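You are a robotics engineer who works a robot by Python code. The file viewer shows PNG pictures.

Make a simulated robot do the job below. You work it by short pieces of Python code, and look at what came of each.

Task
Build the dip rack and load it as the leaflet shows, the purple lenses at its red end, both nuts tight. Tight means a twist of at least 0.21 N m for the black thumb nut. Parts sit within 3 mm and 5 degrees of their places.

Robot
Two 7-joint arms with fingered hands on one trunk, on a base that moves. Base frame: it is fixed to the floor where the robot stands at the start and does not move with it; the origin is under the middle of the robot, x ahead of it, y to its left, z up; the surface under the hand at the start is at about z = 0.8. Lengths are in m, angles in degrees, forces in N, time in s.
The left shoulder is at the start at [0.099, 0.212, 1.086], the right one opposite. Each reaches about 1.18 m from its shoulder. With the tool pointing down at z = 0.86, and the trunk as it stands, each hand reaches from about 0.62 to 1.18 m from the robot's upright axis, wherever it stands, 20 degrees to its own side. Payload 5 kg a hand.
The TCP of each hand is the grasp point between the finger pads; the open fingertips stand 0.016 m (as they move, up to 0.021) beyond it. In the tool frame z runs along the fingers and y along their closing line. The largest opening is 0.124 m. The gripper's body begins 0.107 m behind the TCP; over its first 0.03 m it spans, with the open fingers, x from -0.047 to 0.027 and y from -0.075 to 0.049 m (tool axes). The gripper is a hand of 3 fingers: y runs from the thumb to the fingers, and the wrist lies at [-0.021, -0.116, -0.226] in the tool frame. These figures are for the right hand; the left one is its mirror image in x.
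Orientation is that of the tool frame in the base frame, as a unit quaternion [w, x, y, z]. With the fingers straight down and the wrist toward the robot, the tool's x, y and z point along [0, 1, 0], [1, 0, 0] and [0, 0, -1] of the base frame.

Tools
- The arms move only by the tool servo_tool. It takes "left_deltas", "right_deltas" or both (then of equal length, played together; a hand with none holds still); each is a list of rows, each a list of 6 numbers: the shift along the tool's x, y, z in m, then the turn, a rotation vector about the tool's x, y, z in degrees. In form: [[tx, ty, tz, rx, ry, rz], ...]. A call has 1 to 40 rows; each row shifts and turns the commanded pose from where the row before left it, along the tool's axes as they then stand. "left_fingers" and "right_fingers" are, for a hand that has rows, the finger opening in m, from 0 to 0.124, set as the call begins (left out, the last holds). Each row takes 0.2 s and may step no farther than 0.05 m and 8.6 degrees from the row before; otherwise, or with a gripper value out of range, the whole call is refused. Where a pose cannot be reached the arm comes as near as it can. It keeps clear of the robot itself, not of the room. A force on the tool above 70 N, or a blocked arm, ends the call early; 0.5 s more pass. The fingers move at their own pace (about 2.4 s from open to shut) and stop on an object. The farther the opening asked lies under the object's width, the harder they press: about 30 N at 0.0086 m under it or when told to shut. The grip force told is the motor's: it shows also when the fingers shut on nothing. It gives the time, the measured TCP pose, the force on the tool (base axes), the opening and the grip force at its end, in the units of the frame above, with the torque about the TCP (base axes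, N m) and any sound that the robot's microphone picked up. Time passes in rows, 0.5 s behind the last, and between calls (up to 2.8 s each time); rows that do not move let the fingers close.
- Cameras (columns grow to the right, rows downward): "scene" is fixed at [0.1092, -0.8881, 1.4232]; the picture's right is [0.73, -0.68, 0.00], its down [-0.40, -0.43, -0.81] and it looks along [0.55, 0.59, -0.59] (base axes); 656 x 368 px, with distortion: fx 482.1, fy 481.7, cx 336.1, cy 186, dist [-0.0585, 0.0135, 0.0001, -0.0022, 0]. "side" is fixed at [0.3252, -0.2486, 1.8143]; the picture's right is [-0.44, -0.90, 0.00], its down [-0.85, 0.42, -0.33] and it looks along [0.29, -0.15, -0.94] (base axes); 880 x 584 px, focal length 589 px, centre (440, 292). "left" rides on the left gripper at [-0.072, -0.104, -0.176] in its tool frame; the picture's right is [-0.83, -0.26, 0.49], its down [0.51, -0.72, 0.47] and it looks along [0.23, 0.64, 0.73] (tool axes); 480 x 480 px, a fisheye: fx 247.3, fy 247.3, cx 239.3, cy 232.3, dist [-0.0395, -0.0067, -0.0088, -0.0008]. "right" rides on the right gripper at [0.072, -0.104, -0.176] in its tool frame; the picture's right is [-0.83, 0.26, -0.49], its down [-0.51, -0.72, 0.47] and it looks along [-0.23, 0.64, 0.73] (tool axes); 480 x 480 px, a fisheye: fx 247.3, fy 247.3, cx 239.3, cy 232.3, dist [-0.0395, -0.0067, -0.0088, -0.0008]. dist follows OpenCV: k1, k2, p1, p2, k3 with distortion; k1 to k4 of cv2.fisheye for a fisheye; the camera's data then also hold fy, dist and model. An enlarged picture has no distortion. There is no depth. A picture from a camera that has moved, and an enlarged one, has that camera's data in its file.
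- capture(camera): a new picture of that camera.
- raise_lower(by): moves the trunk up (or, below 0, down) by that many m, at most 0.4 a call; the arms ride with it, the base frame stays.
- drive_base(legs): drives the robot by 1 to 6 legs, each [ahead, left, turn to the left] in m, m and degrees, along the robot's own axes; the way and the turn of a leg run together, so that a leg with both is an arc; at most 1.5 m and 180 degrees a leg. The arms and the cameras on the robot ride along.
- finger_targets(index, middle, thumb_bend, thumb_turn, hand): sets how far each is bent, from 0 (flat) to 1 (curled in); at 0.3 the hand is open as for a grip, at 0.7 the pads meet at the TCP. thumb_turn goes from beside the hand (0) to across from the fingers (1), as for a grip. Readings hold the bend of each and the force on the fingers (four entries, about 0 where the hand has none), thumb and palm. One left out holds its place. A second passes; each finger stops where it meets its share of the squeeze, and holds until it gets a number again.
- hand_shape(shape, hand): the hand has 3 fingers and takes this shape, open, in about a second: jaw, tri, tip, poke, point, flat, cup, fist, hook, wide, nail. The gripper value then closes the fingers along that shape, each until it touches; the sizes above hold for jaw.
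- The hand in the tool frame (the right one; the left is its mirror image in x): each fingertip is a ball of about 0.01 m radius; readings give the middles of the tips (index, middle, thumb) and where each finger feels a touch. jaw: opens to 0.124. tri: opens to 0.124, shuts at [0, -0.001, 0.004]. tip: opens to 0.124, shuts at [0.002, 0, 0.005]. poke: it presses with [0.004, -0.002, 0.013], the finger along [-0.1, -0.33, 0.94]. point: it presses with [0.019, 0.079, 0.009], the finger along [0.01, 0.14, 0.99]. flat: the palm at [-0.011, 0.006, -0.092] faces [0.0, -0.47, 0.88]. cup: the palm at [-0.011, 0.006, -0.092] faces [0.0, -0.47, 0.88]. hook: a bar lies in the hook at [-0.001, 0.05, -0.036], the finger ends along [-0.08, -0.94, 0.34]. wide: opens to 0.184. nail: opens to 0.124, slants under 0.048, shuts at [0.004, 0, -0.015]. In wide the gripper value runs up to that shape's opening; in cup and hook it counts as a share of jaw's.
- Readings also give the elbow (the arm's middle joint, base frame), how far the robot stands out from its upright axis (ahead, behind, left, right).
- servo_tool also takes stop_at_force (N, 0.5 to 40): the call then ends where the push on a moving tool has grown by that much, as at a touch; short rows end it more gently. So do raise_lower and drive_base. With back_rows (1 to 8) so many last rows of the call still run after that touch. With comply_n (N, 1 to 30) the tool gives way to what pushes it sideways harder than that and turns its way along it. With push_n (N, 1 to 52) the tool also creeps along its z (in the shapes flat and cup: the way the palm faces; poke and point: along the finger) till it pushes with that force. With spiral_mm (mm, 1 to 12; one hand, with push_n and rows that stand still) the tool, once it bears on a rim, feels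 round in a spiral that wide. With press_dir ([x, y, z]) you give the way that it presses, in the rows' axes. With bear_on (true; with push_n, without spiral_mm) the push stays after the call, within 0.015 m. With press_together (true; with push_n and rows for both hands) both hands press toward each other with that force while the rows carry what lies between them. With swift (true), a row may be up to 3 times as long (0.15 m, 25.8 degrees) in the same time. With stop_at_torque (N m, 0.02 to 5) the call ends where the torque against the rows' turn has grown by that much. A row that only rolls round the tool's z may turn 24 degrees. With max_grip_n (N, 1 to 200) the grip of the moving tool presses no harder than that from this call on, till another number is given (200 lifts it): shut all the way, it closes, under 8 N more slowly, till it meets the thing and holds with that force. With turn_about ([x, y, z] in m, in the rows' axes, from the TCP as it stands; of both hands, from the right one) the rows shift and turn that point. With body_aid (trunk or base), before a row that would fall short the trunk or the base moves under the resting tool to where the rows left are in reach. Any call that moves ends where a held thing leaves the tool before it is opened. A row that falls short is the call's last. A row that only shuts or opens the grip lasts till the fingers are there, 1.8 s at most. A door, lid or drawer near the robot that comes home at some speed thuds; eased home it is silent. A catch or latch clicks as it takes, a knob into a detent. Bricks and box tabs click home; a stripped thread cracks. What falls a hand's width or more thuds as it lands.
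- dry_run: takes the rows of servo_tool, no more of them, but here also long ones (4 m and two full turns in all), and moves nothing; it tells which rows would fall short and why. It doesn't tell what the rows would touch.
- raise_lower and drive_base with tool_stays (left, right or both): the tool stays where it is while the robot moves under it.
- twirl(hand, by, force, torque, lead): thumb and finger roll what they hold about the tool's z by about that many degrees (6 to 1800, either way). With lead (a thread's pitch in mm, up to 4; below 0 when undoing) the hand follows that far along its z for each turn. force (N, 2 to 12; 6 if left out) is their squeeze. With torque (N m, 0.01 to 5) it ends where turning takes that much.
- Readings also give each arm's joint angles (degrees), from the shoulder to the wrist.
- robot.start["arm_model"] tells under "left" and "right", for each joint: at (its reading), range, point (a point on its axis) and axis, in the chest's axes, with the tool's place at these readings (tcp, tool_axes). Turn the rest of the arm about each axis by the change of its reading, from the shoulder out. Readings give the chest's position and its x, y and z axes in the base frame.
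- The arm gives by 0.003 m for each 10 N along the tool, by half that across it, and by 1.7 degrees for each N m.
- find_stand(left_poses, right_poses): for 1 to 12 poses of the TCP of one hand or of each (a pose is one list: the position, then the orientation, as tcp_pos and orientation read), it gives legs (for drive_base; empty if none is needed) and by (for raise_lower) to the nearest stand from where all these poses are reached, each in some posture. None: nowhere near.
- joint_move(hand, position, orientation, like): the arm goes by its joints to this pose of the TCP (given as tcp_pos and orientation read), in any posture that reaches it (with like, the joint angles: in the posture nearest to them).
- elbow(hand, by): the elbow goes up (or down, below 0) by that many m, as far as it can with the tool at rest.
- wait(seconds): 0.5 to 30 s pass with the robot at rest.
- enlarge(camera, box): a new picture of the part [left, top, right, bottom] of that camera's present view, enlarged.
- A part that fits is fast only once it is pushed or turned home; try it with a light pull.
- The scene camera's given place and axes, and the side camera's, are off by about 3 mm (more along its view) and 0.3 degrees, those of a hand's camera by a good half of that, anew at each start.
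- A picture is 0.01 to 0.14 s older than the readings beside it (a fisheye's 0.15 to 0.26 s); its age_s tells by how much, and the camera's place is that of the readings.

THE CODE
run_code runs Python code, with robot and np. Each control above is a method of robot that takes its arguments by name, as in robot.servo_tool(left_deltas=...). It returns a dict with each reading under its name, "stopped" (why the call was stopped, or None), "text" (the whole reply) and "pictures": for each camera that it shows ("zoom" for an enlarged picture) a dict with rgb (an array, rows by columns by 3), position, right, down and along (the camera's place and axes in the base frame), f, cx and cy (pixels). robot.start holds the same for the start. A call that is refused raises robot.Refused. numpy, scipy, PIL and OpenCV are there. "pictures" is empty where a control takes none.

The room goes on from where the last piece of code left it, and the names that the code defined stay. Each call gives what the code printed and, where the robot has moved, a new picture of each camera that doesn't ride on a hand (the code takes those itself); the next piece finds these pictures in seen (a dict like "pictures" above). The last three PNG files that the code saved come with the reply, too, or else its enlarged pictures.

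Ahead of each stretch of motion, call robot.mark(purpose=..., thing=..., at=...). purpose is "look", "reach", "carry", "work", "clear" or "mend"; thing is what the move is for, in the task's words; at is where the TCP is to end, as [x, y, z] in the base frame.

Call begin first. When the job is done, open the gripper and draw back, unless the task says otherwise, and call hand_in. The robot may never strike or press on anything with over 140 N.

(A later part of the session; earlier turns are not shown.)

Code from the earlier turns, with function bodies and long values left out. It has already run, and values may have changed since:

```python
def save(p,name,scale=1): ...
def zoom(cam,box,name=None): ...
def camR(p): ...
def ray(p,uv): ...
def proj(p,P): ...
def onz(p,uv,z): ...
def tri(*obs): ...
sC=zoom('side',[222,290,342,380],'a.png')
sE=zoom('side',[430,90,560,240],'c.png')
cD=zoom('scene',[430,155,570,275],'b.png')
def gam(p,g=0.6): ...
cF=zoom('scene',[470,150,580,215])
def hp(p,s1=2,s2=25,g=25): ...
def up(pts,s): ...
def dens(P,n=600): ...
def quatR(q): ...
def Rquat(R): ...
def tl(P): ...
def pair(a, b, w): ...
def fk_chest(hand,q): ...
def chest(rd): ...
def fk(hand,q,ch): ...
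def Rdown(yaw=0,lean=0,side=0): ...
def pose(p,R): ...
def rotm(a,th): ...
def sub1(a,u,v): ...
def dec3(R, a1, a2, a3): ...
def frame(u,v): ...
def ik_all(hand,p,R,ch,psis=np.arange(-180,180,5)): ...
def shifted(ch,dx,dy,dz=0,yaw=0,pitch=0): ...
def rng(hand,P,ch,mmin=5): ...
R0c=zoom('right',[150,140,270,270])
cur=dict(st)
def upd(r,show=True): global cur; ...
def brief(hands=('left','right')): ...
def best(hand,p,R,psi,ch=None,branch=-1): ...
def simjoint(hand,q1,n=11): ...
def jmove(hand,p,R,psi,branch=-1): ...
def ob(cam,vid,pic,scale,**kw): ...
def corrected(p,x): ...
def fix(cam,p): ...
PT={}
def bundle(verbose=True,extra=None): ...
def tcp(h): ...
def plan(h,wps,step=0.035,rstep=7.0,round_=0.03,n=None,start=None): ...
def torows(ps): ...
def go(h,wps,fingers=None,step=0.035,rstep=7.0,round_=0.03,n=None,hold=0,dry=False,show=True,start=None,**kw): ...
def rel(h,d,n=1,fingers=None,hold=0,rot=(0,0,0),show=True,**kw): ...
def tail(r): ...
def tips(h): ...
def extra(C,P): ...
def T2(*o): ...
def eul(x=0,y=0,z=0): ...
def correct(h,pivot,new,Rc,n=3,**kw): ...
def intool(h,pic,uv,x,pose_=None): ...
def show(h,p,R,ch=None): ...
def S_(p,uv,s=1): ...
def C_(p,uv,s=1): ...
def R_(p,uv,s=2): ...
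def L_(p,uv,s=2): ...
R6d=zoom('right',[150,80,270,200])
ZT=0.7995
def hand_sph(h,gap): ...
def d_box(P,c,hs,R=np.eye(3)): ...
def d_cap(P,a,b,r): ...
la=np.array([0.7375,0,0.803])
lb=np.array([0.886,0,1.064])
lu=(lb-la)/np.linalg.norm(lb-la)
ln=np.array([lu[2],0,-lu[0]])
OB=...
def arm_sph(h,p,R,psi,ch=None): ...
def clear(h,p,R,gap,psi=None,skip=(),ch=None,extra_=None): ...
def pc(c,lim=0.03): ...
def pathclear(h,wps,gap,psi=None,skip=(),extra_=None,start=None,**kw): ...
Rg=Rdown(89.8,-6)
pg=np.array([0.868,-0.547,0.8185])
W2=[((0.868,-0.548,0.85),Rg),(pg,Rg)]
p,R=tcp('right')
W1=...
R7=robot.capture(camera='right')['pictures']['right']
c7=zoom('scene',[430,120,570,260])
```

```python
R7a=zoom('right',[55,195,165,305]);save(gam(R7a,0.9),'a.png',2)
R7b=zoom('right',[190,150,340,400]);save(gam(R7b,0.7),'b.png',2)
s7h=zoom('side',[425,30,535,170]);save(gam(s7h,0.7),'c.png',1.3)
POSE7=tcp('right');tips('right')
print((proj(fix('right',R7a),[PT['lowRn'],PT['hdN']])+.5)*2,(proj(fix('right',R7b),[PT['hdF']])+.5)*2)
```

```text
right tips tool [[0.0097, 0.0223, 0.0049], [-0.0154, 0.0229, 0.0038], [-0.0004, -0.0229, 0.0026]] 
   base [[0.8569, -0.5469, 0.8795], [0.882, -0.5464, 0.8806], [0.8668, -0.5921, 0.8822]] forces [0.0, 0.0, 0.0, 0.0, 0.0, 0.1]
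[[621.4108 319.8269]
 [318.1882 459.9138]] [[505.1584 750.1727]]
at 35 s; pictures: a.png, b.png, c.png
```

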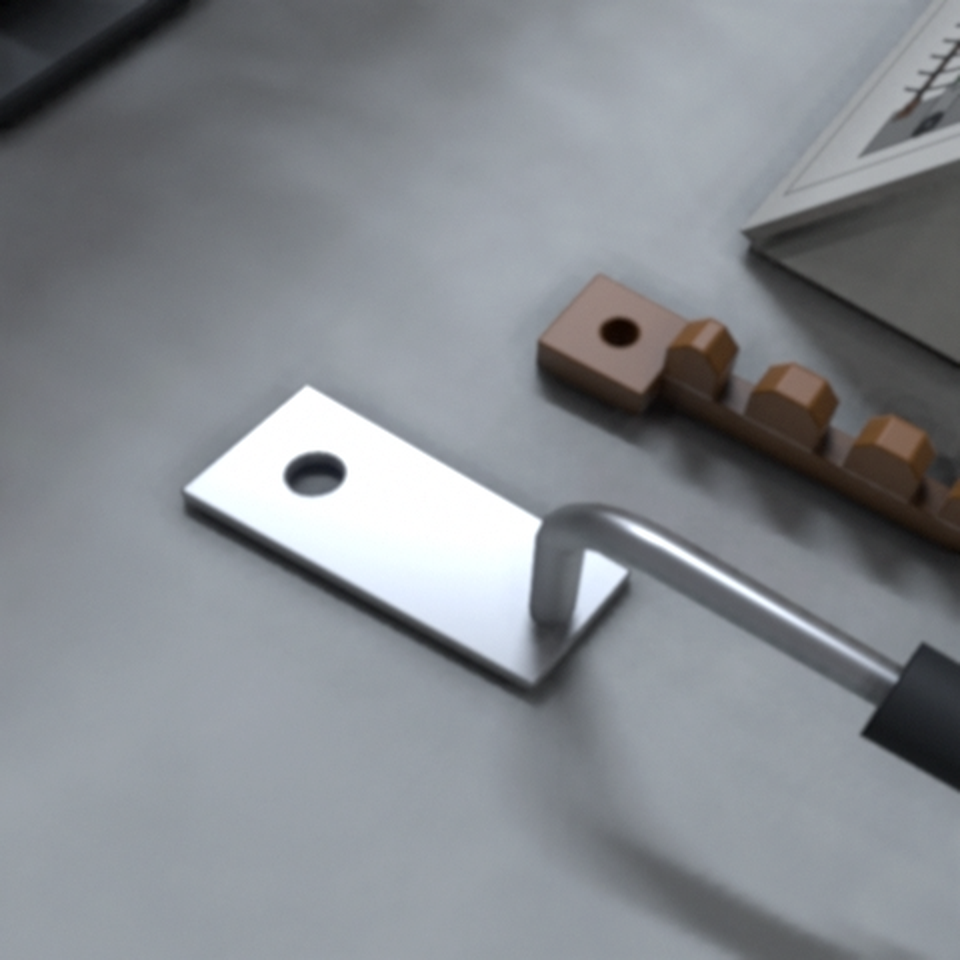

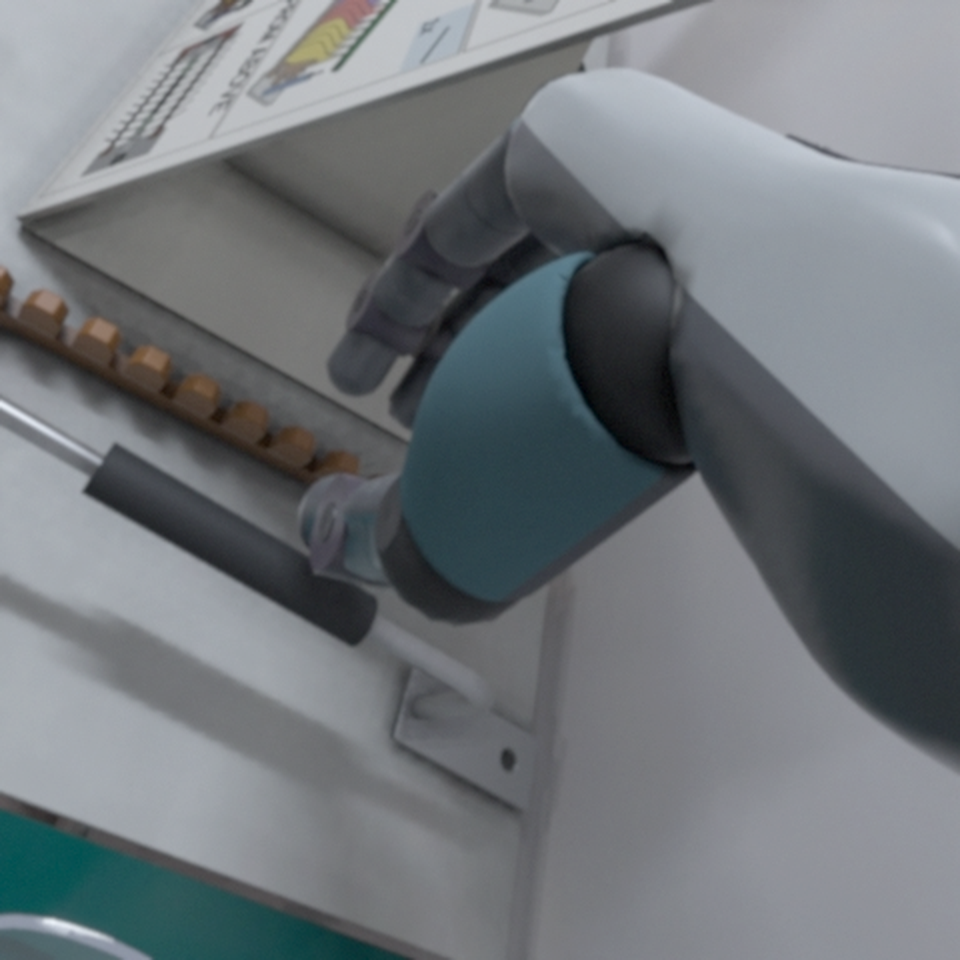

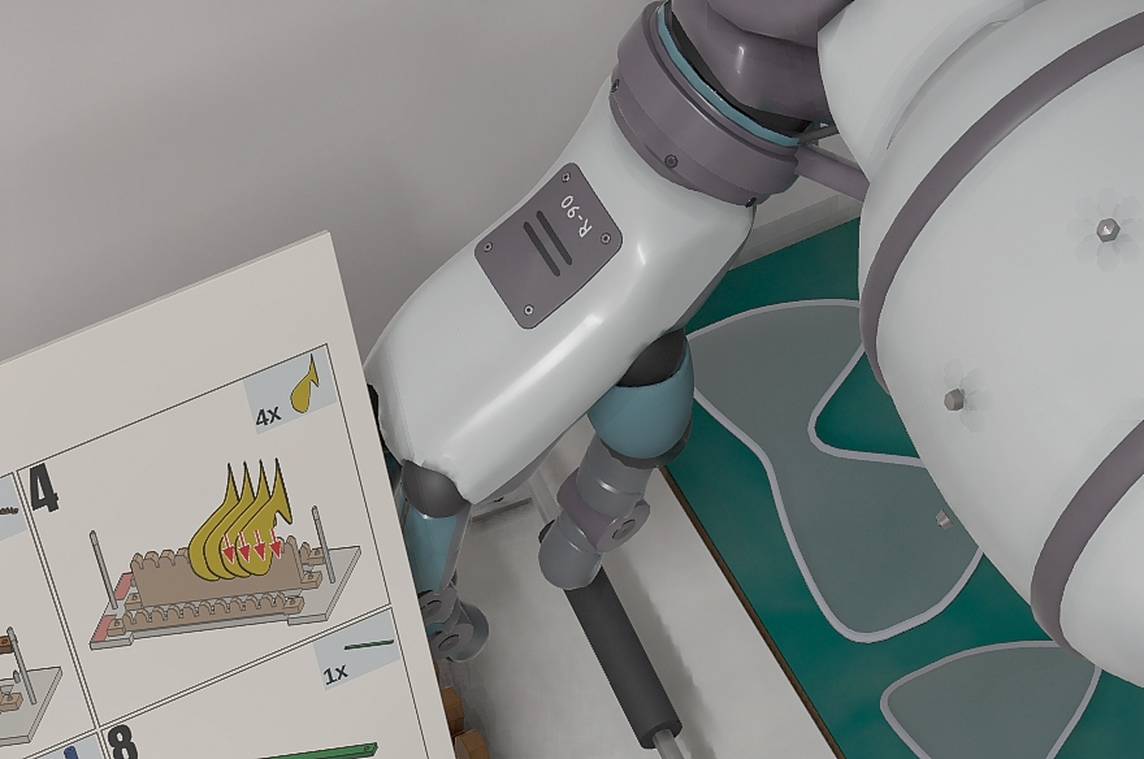

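```python
ob('right','R7',R7a,2,lowRn=(620,332),hdN=(315,474))
ob('right','R7',R7b,2,hdF=(508,760))
R7c=zoom('right',[100,50,250,150]);save(gam(R7c,0.9),'a.png',2)
R7d=zoom('right',[290,145,335,185]);save(gam(R7d,0.7),'b.png',1.5)
print('dark thing',onz(fix('right',R7b),up((582,68),2),0.81))
print((proj(fix('right',R7c),[PT[k] for k in('nut1','scLf','cRfo','sp2','sp1')])+.5)*2)
bundle(False,extra);print({k:PT[k] for k in('lowRn','hdN','hdF','pinRn','pinLn')})
```

```text
dark thing [ 0.9742 -0.1733  0.81  ]
[[726.7013 637.4486]
 [300.1872 758.0591]
 [439.3027 679.548 ]
 [856.9095 423.8695]
 [867.85   391.7771]]
side [-1.3  3.5 -2.5] [ 0.18 -0.19 -0.09]
scene [ 2.   2.6 -0.1] [-0.28 -0.08  0.03]
left [ 0.4 -0.9  3.8] [ 0.08  0.01 -0.04]
right [ 0.7 -1.1 -1.5] [-0.04  0.08 -0.11]
L0 [ 0.  -0.1  0.1] [ 0.02  0.   -0.01]
R0 [-0.1  0.3 -0. ] [-0.07 -0.02 -0.02]
R1 [0.2 0.  0.2] [ 0.05  0.02 -0.01]
R2 [ 0.1 -0.9  0.2] [ 0.04 -0.    0.01]
R3 [-0.4  0.6 -0.2] [-0.04 -0.04 -0.04]
R4 [ 0.6 -0.6 -1.1] [ 0.07  0.07 -0.09]
R5 [-0.1 -0.2  0.3] [-0.04  0.01  0.31]
R6 [-0.1  0.4  0.1] [-0.05 -0.01 -0.02]
R7 [-0.  -0.1  0. ] [ 0.02 -0.    0.  ]
big [('left', 'L0', 'cRfo', array([3.6, 1.2]))] rms 0.7104971509797823
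{'lowRn': array([ 0.7342, -0.5478,  0.8089]), 'hdN': array([ 0.7114, -0.5922,  0.8031]), 'hdF': array([ 0.9908, -0.6132,  0.8031]), 'pinRn': array([ 0.5287, -0.2909,  0.8231]), 'pinLn': array([ 0.5297, -0.0652,  0.823 ])}
at 35 s; pictures: a.png, b.png
```

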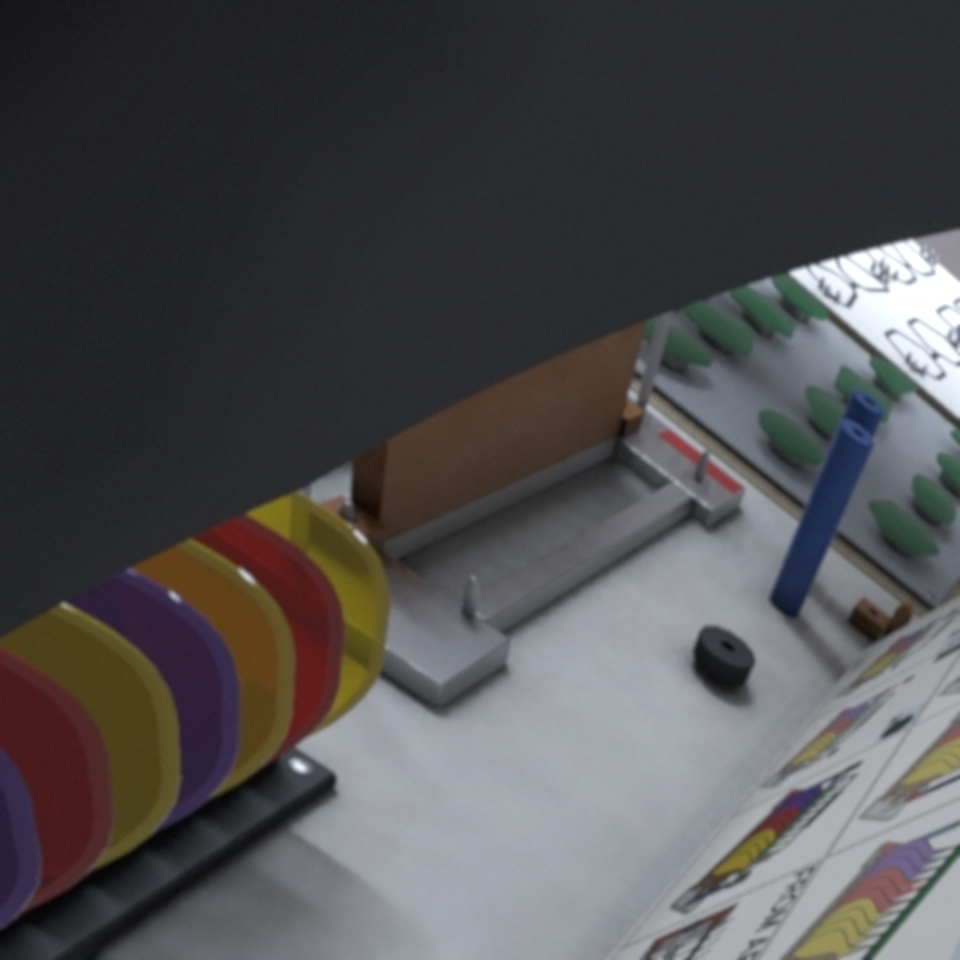

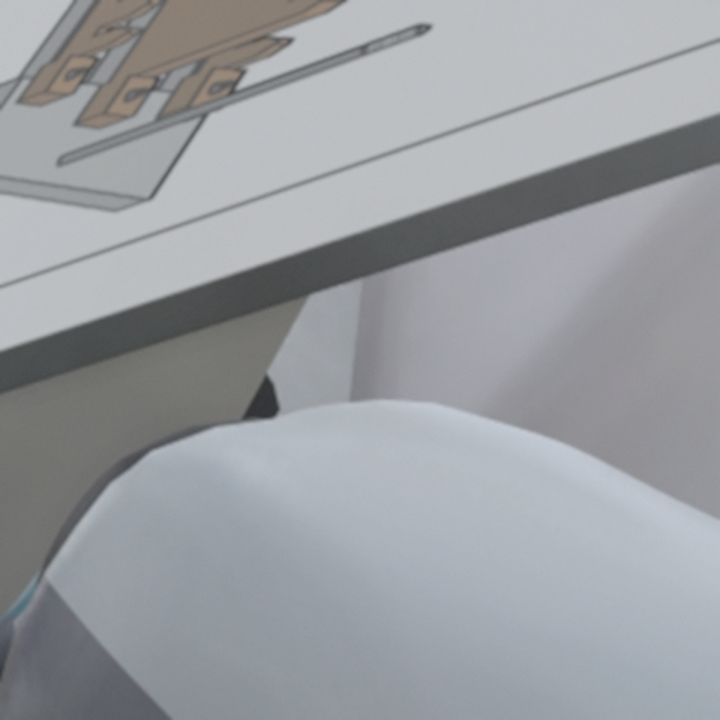

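```python
ob('right','R7',R7c,2,nut1=(728,646),scLf=(297,765),cRfo=(441,685),sp2=(855,433),sp1=(866,400),pinRf=(471,578),lowLn=(874,611))
bundle(False,extra);print({k:PT[k] for k in('lowRn','hdN','hdF','pinRn','pinLn','cLno')})
zt=PT['lowRn'][2];ZT=PT['cLno'][2]-0.010
print('teeth',[onz(fix('right',R7b),up(uv,2),zt+0.0145) for uv in((46,300),(98,327),(151,354),(203,382),(252,408),(298,433),(342,457))])
print('far corner',T2(C_(cF,(483,318),1.5),R_(R0c,(571,262))),'grip',T2(S_(sE,(446,293)),C_(cD,(340,183))),T2(S_(sE,(372,143)),C_(cD,(430,125))))
```

```text
side [-0.8  3.8 -2.5] [ 0.2  -0.23 -0.08]
scene [1.8 2.4 0.2] [-0.28 -0.08  0.03]
left [ 0.3 -0.9  3.6] [ 0.08  0.01 -0.03]
right [ 0.7 -0.6 -2. ] [ 0.06  0.1  -0.08]
L0 [ 0.  -0.1  0.1] [ 0.02  0.   -0.01]
R0 [-0.1  0.4 -0. ] [-0.09 -0.03 -0.02]
R1 [0.1 0.1 0.2] [ 0.04  0.01 -0.01]
R2 [ 0.  -0.9  0.3] [ 0.03 -0.    0.02]
R3 [-0.3  0.5 -0.2] [-0.03 -0.04 -0.03]
R4 [ 0.6 -0.6 -1.1] [ 0.07  0.07 -0.09]
R5 [-0.  -0.2  0.3] [-0.04  0.02  0.31]
R6 [-0.2  0.6  0.2] [-0.06 -0.02 -0.02]
R7 [ 0.1 -0.2 -0.1] [0.11 0.01 0.  ]
big [('left', 'L0', 'cRfo', array([3.5, 1.2]))] rms 0.7138596418311475
{'lowRn': array([ 0.734 , -0.5476,  0.8092]), 'hdN': array([ 0.7112, -0.592 ,  0.8034]), 'hdF': array([ 0.9905, -0.6129,  0.8034]), 'pinRn': array([ 0.5285, -0.2909,  0.8233]), 'pinLn': array([ 0.5295, -0.0652,  0.8232]), 'cLno': array([ 0.5134, -0.0346,  0.8082])}
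teeth [array([ 0.7662, -0.5479,  0.8237]), array([ 0.7851, -0.5476,  0.8237]), array([ 0.8049, -0.5472,  0.8237]), array([ 0.8254, -0.5472,  0.8237]), array([ 0.8454, -0.5471,  0.8237]), array([ 0.8648, -0.5473,  0.8237]), array([ 0.8841, -0.5475,  0.8237])]
far corner (array([ 0.9715, -0.5563,  0.8082]), [np.float64(0.01), np.float64(0.01)]) grip (array([ 0.8058, -0.599 ,  0.8515]), [np.float64(0.49), np.float64(0.49)]) (array([ 0.8975, -0.6066,  0.8518]), [np.float64(0.2), np.float64(0.2)])
at 35 s; pictures: none, as the robot has not moved
```

```python
Rg=Rdown(90,-6);pg=np.array([0.8675,-0.547,0.8185])
r=go('right',[((0.8675,-0.5485,0.848),Rg)],fingers=0.016,n=5)
r=go('right',[(pg,Rg)],step=0.008,stop_at_force=3)
tips('right')
R8=zoom('right',[90,190,330,400]);save(gam(R8,0.7),'a.png',2)
```

```text
t 36.0 stopped: None | base [-0.0308, -0.218, 0.3] chest [0.0221, -0.2151, 1.2593] 26.2
right [0.867, -0.5492, 0.8476] [-0.003, 0.002, 0.999, -0.054] F [-0.4, -0.5, 1.0] M [0.01, 0.01, -0.03] gap 0.0138 grip 0.1 jaw
    q [95.1, 30.1, -58.4, 38.9, 93.6, -86.4, -86.9] elbow [0.4459, -0.6411, 1.1113]
t 37.7 stopped: None | base [-0.0308, -0.218, 0.3] chest [0.0221, -0.2149, 1.259] 26.2
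right [0.8685, -0.5486, 0.8189] [0.003, -0.001, 0.999, -0.053] F [-0.1, 1.2, 1.1] M [-0.06, 0.01, -0.02] gap 0.0153 grip 0.1 jaw
    q [94.4, 29.2, -60.0, 36.5, 94.7, -84.1, -89.6] elbow [0.4491, -0.6339, 1.1063]
   >> ['right_touch: [[0.0141, 0.018, 0.0164], -, -]']
right tips tool [[0.0101, 0.0165, 0.0047], [-0.015, 0.0171, 0.005], [0.0005, -0.0192, 0.0024]] 
   base [[0.8584, -0.5327, 0.8124], [0.8835, -0.5321, 0.8122], [0.868, -0.5679, 0.8185]] forces [1.1, 0.1, 0.0, 0.0, 0.0, 0.1]
at 38 s; pictures: scene, side, a.png
```

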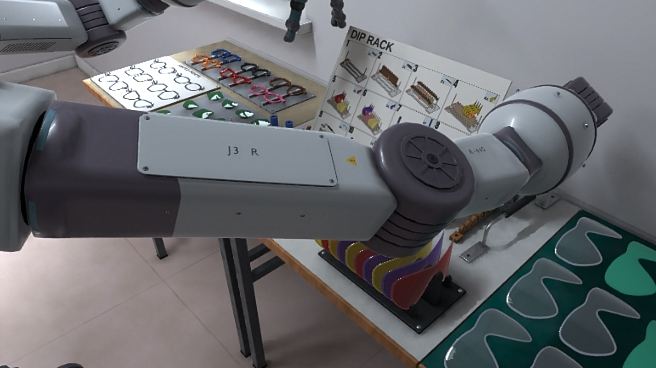

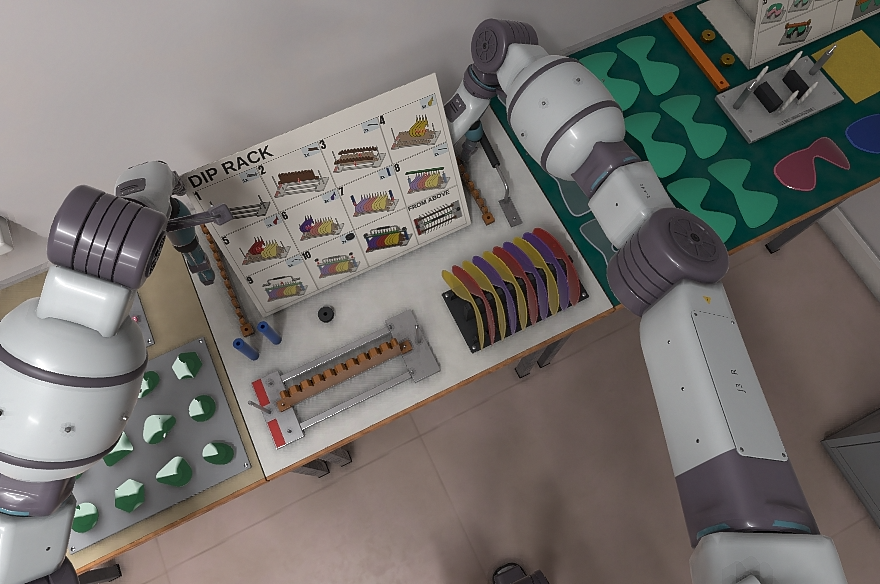

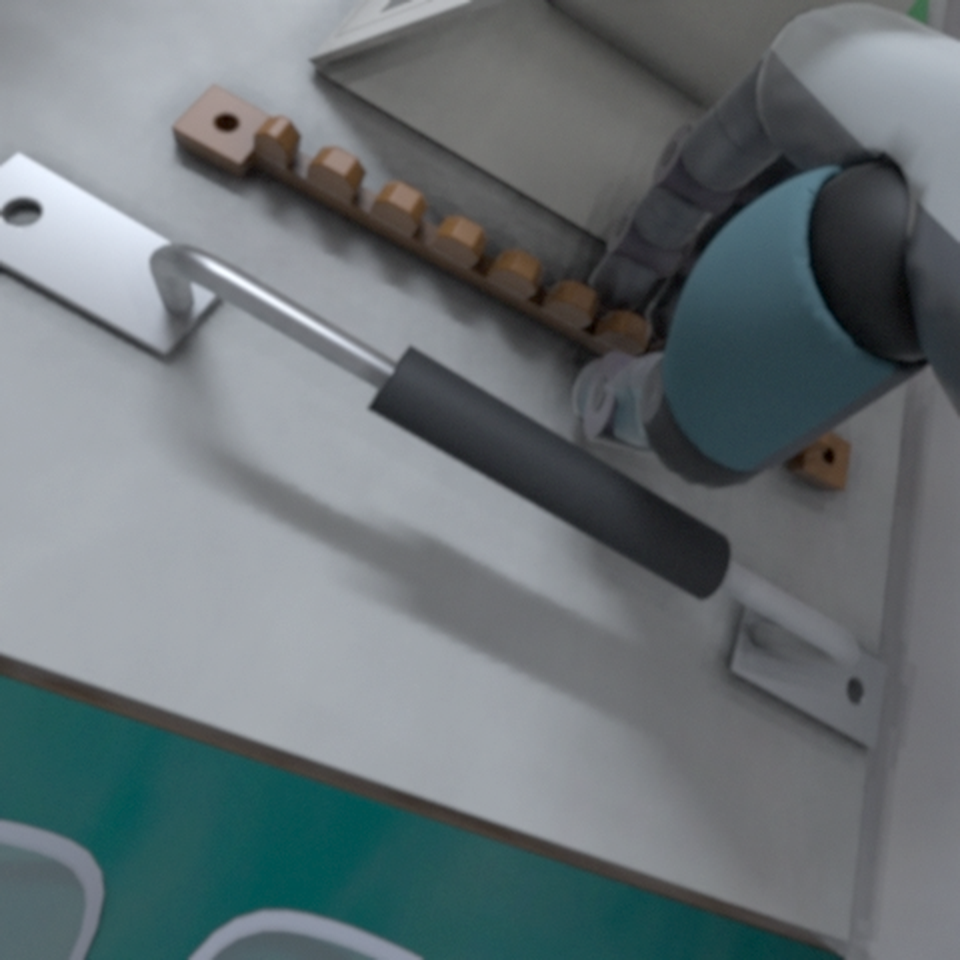

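```python
r=rel('right',(0,0.001,0.0015),fingers=0.0,hold=5,max_grip_n=22)
tips('right')
R9=zoom('right',[90,190,330,400]);save(gam(R9,0.7),'a.png',2)
```

```text
t 39.0 stopped: None | base [-0.0308, -0.218, 0.3] chest [0.022, -0.2151, 1.2589] 26.2
right [0.8698, -0.5471, 0.8196] [0.004, -0.001, 0.999, -0.053] F [0.2, 0.0, 0.5] M [0.0, -0.05, 0.0] gap 0.0038 grip 21.9 jaw
    q [94.5, 29.0, -59.9, 36.3, 94.7, -84.1, -89.7] elbow [0.4507, -0.6303, 1.1054]
   >> ['left_mean force: [-0.22, 0.24, -0.18]', 'right_mean force: [-0.11, 0.21, 0.37]', 'right_touch: [[0.0079, 0.0031, 0.005], [-0.0159, 0.0026, 0.0042], [-0.0001, -0.0036, 0.0027]]']
right tips tool [[0.0084, 0.009, 0.0054], [-0.0154, 0.0088, 0.0048], [0.0003, -0.012, 0.0033]] 
   base [[0.8614, -0.5387, 0.8132], [0.8852, -0.5388, 0.814], [0.8695, -0.5594, 0.8176]] forces [12.8, 7.1, 0.0, 0.1, 20.0, 0.1]
at 39 s; pictures: scene, side, a.png
```

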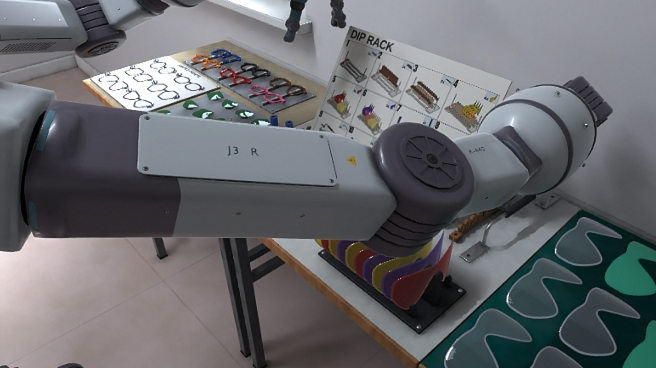

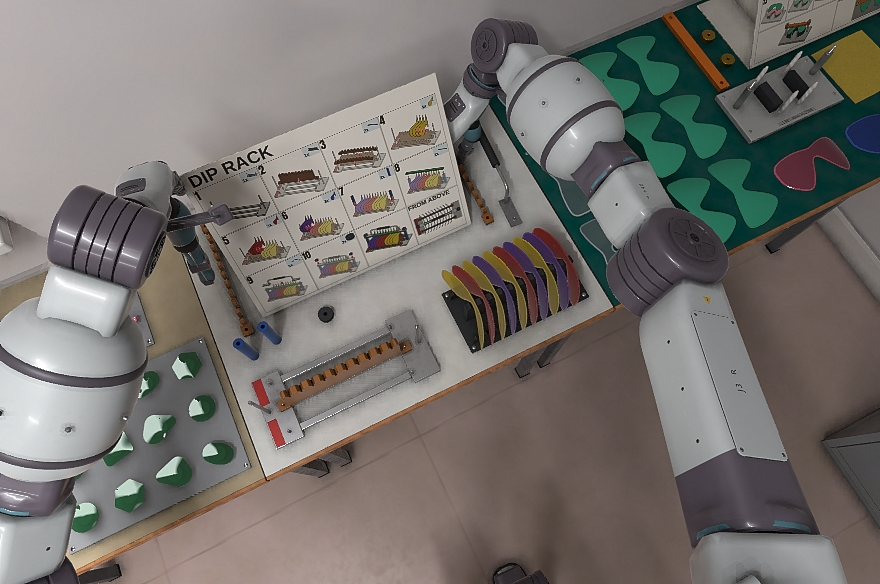

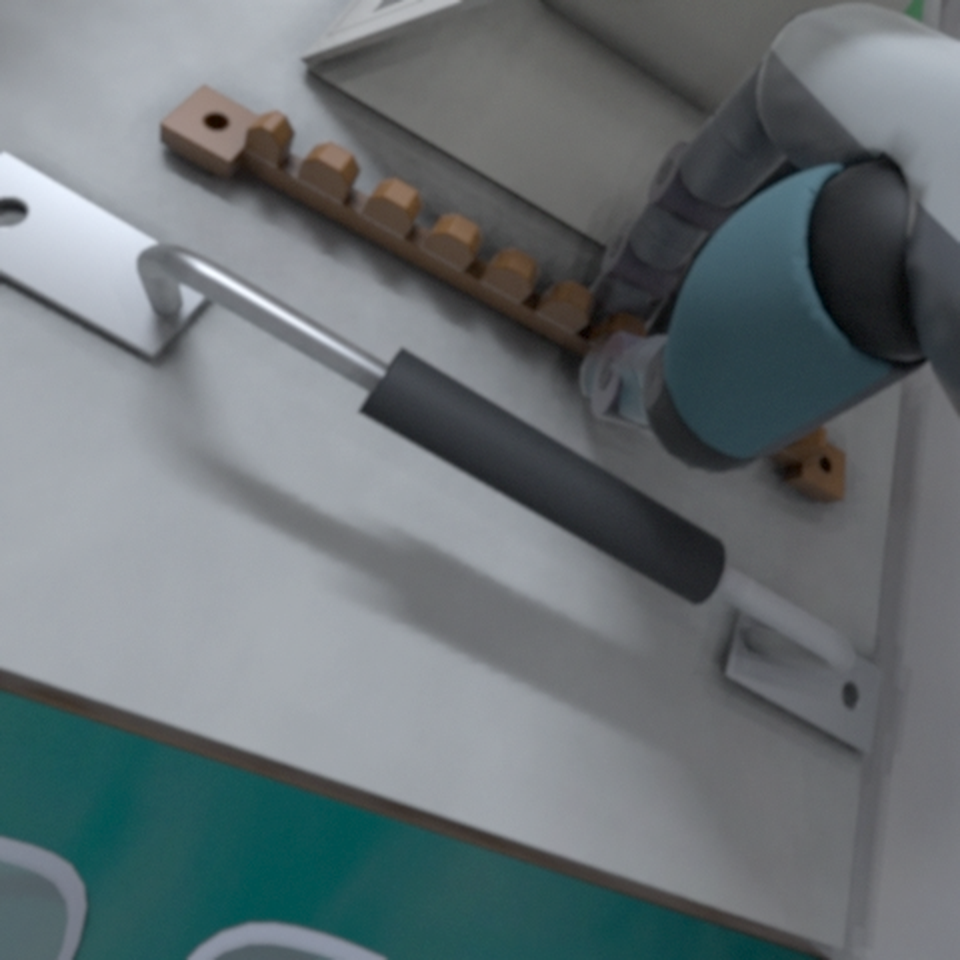

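```python
ob('right','R8',R8,2,lowRn=(226,122),hdN=(22,211),hdF=(855,690))
extra0=extra
def extra(C,P): return np.r_[extra0(C,P),(P['cLno'][2]-0.8105)/0.0005]
bundle(False,extra);print({k:PT[k] for k in('pinRn','pinLn','pinRf','pinLf','cLno')})
ZT=0.8005
p,R=tcp('right')
load=np.array([[x,-0.002,0.009,0.012] for x in np.linspace(-0.095,0.14,16)])
PN=(PT['pinLn']+PT['pinRn'])/2
tgt=np.array([PN[0]+0.0005,PN[1]-0.0233,0.854]);Rp=Rdown(-0.25,10)
W=[((p[0],-0.5485,0.85),R),((0.868,-0.57,0.89),Rdown(90,0)),((0.81,-0.60,0.95),Rdown(88,3)),((0.66,-0.49,0.99),Rdown(45,6)),((0.525,-0.25,0.98),Rdown(0,10)),((tgt[0]-0.003,tgt[1],0.91),Rp),(tgt,Rp)]
pathclear('right',W,0.004,60,extra_=load,skip=('table',),round_=0.04)
robot.mark(purpose='carry',thing='low comb',at=[tgt[0],tgt[1],0.83])
r=go('right',W[:2],step=0.02,round_=0.02,show=False)
r=go('right',W[2:],step=0.035,round_=0.04)
tips('right')
R10=zoom('right',[40,170,170,300]);save(gam(R10,0.9),'a.png',2)
s10a=zoom('side',[235,365,345,465],'b.png');s10b=zoom('side',[355,305,465,405],'c.png')
```

```text
side [-0.7  3.5 -3.8] [ 0.18 -0.23 -0.1 ]
scene [ 1.8  1.5 -0.4] [-0.26 -0.11  0.03]
left [-0.2 -1.2  2.2] [ 0.07 -0.01 -0.03]
right [ 1.3 -1.3 -3.5] [ 0.05  0.09 -0.09]
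L0 [-0.  -0.1  0.1] [ 0.02 -0.   -0.01]
R0 [-0.2  0.4 -0. ] [-0.09 -0.03 -0.02]
R1 [0.1 0.1 0.2] [ 0.04  0.01 -0.01]
R2 [ 0.  -0.8  0.3] [ 0.04 -0.01  0.02]
R3 [-0.3  0.6 -0.2] [-0.04 -0.04 -0.04]
R4 [ 0.7 -0.5 -1. ] [ 0.07  0.07 -0.09]
R5 [ 0.  -0.3  0.4] [-0.03  0.03  0.31]
R6 [-0.1  0.6  0.1] [-0.06 -0.01 -0.02]
R7 [ 0.1 -0.4  0.2] [0.16 0.02 0.  ]
R8 [-0.1  0.1 -0.4] [-0.02 -0.01  0.  ]
big [('left', 'L0', 'cRfo', array([3.6, 1.2]))] rms 0.7099751743557228
{'pinRn': array([ 0.5281, -0.2906,  0.8251]), 'pinLn': array([ 0.5291, -0.0651,  0.8251]), 'pinRf': array([ 0.6181, -0.291 ,  0.8252]), 'pinLf': array([ 0.6186, -0.0649,  0.825 ]), 'cLno': array([ 0.5129, -0.0346,  0.8102])}
leaflet 7(index3.0@5), handle 7(thumb1.0@0), tall 14(middle1.2@66), plate 16(index0.0@0), lenses 29(load@14), rods 32(load@66)
t 45.7 stopped: None | base [-0.0309, -0.218, 0.3] chest [0.0209, -0.2173, 1.2591] 26.3
right [0.5295, -0.2004, 0.8551] [0.059, 0.707, 0.702, 0.062] F [-0.5, 0.3, -0.7] M [0.01, 0.0, 0.03] gap 0.0032 grip 22.1 jaw
    q [71.8, 32.2, -75.2, 132.2, 6.6, -100.7, 79.1] elbow [0.3486, -0.6532, 0.9594]
   >> ['right_touch: [[0.0111, 0.0029, 0.0035], [-0.0148, 0.0012, 0.0041], [0.0009, -0.0055, 0.0029]]']
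right tips tool [[0.0099, 0.0086, 0.0049], [-0.0162, 0.0085, 0.005], [0.0014, -0.0124, 0.0028]] 
   base [[0.5389, -0.1905, 0.8518], [0.5386, -0.2166, 0.8515], [0.5178, -0.1989, 0.8502]] forces [12.9, 8.0, 0.0, 0.0, 20.9, 0.0]
at 46 s; pictures: scene, side, a.png, b.png, c.png
```

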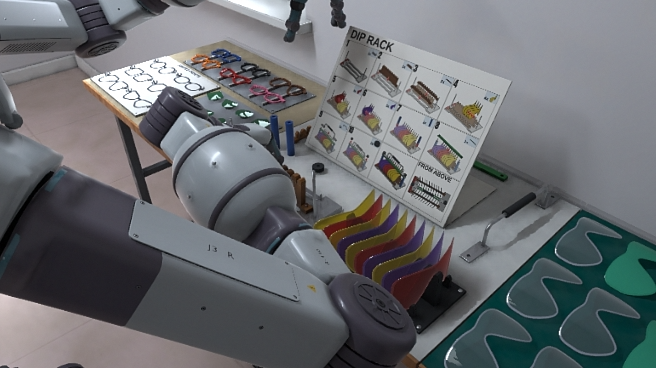

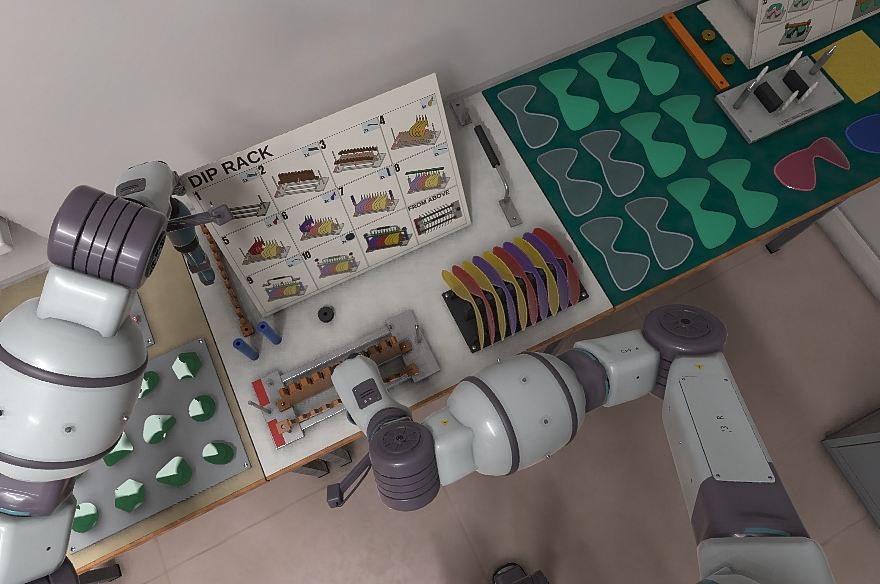

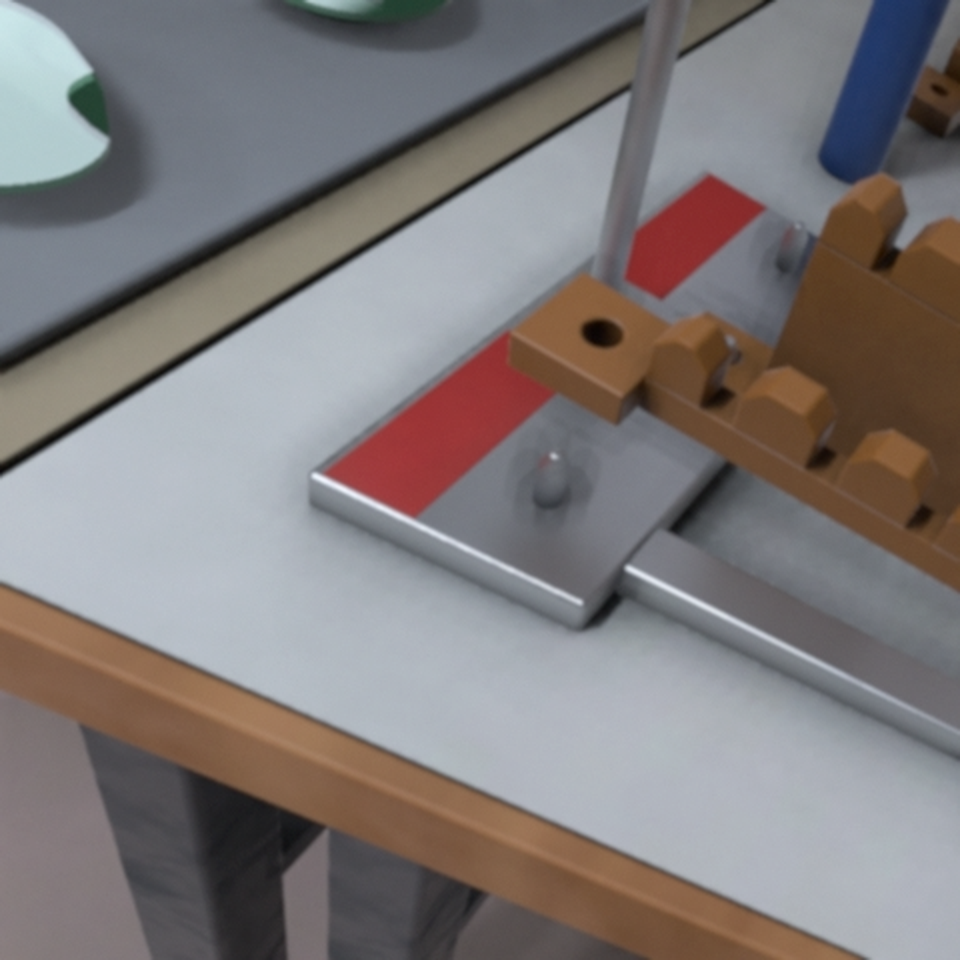

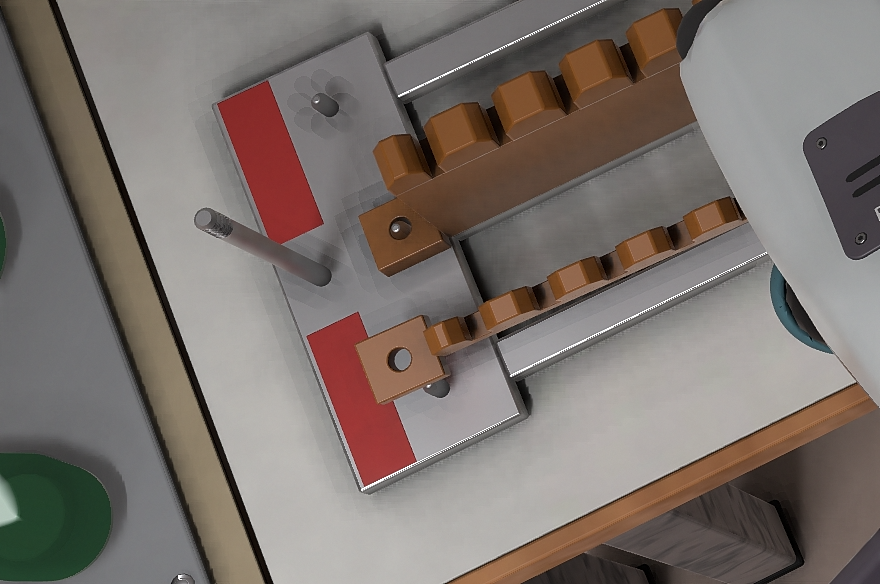

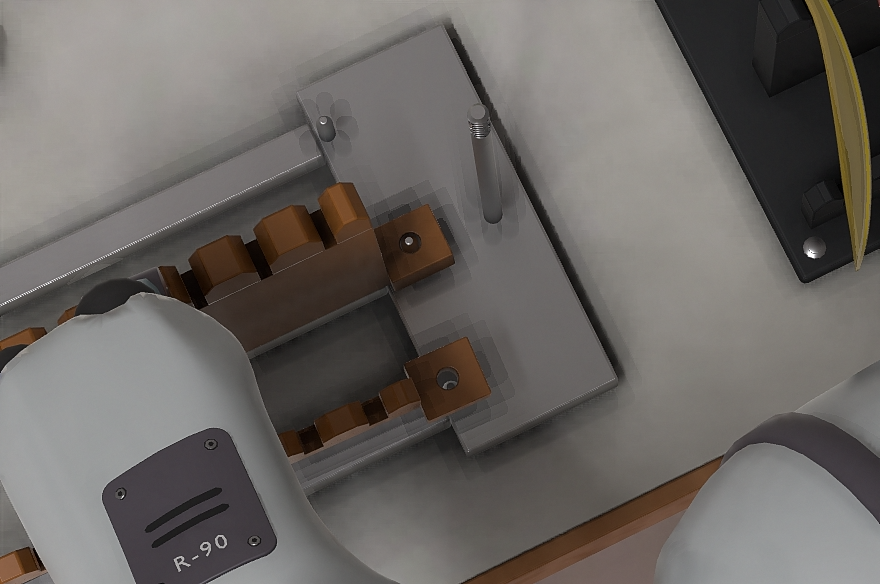

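```python
R10c=zoom('right',[230,290,350,400]);save(gam(R10c,0.7),'a.png',2)
print((proj(fix('right',R10),[PT[k] for k in('pinLn','pinLf','cLno','cLni')])+.5)*2)
hL=T2(S_(s10a,(399,359)),R_(R10,(602,333)));print(hL,hL[0]-PT['pinLn'])
for z in(0.838,0.841,0.844): print(z,onz(fix('side',s10b),(447,379),z)-PT['pinRn'])
print('lug corners',T2(S_(s10a,(355,344)),R_(R10,(584,273))),T2(S_(s10a,(382,403)),R_(R10,(510,335))),T2(S_(s10a,(445,375)),R_(R10,(622,397))))
```

```text
[[573.4027 440.112 ]
 [810.2917 213.9984]
 [329.5128 460.4435]
 [599.7665 592.0494]]
(array([ 0.5333, -0.0644,  0.8505]), [np.float64(0.39), np.float64(0.39)]) [0.0042 0.0007 0.0254]
0.838 [0.     0.0006 0.0129]
0.841 [-0.0006  0.0007  0.0159]
0.844 [-0.0012  0.0008  0.0189]
lug corners (array([ 0.5421, -0.0552,  0.8518]), [np.float64(0.39), np.float64(0.39)]) (array([ 0.5241, -0.0554,  0.8502]), [np.float64(0.84), np.float64(0.84)]) (array([ 0.5238, -0.074 ,  0.8497]), [np.float64(0.39), np.float64(0.39)])
at 46 s; pictures: a.png
```

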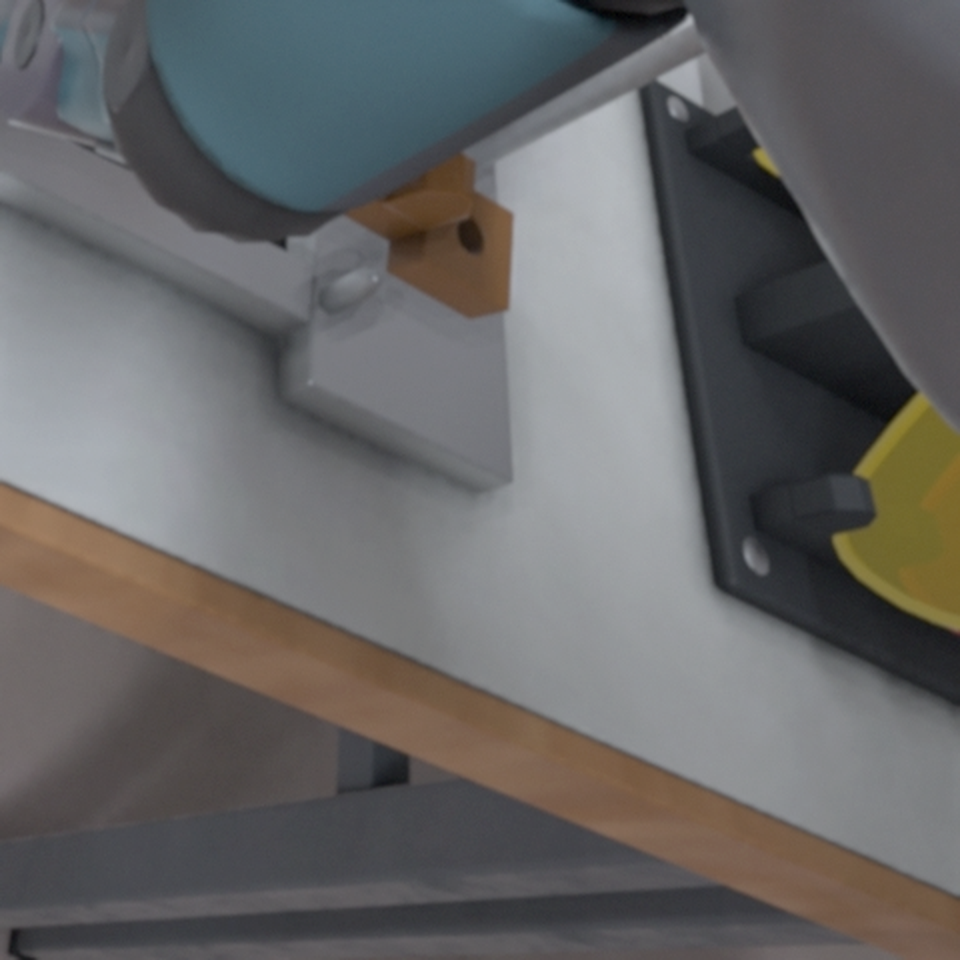

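```python
print((proj(fix('right',R10c),[PT[k] for k in('pinRn','scLn','scLf')])+.5)*2)
r=upd(robot.wait(seconds=0.5),False);brief(['right'])
R11=zoom('right',[40,170,170,300]);save(gam(R11,0.9),'a.png',2)
R11c=zoom('right',[230,290,350,400]);save(gam(R11c,0.7),'b.png',2)
s11=zoom('side',[245,315,455,465],'c.png')
print((proj(fix('right',R11),[PT[k] for k in('pinLn','pinLf','cLno','cLni')])+.5)*2)
print((proj(fix('right',R11c),[PT[k] for k in('pinRn','scLn','scLf')])+.5)*2)
```

```text
[[399.9426 265.0681]
 [778.2226 543.8903]
 [696.0815  98.0415]]
t 46.2 stopped: None | base [-0.0308, -0.218, 0.3] chest [0.021, -0.2173, 1.2591] 26.3
right [0.5296, -0.2004, 0.8553] [0.059, 0.707, 0.702, 0.062] F [-0.6, 0.1, -0.8] M [0.0, 0.04, 0.0] gap 0.0032 grip 21.6 jaw
    q [71.7, 32.2, -75.1, 132.3, 6.7, -100.6, 79.1] elbow [0.3493, -0.6526, 0.9613]
[[573.0766 441.6863]
 [810.0172 215.4384]
 [329.6603 462.1842]
 [599.4639 593.416 ]]
[[399.4501 266.0807]
 [778.5287 544.9764]
 [696.5237  98.7716]]
at 46 s; pictures: scene, side, a.png, b.png, c.png
```

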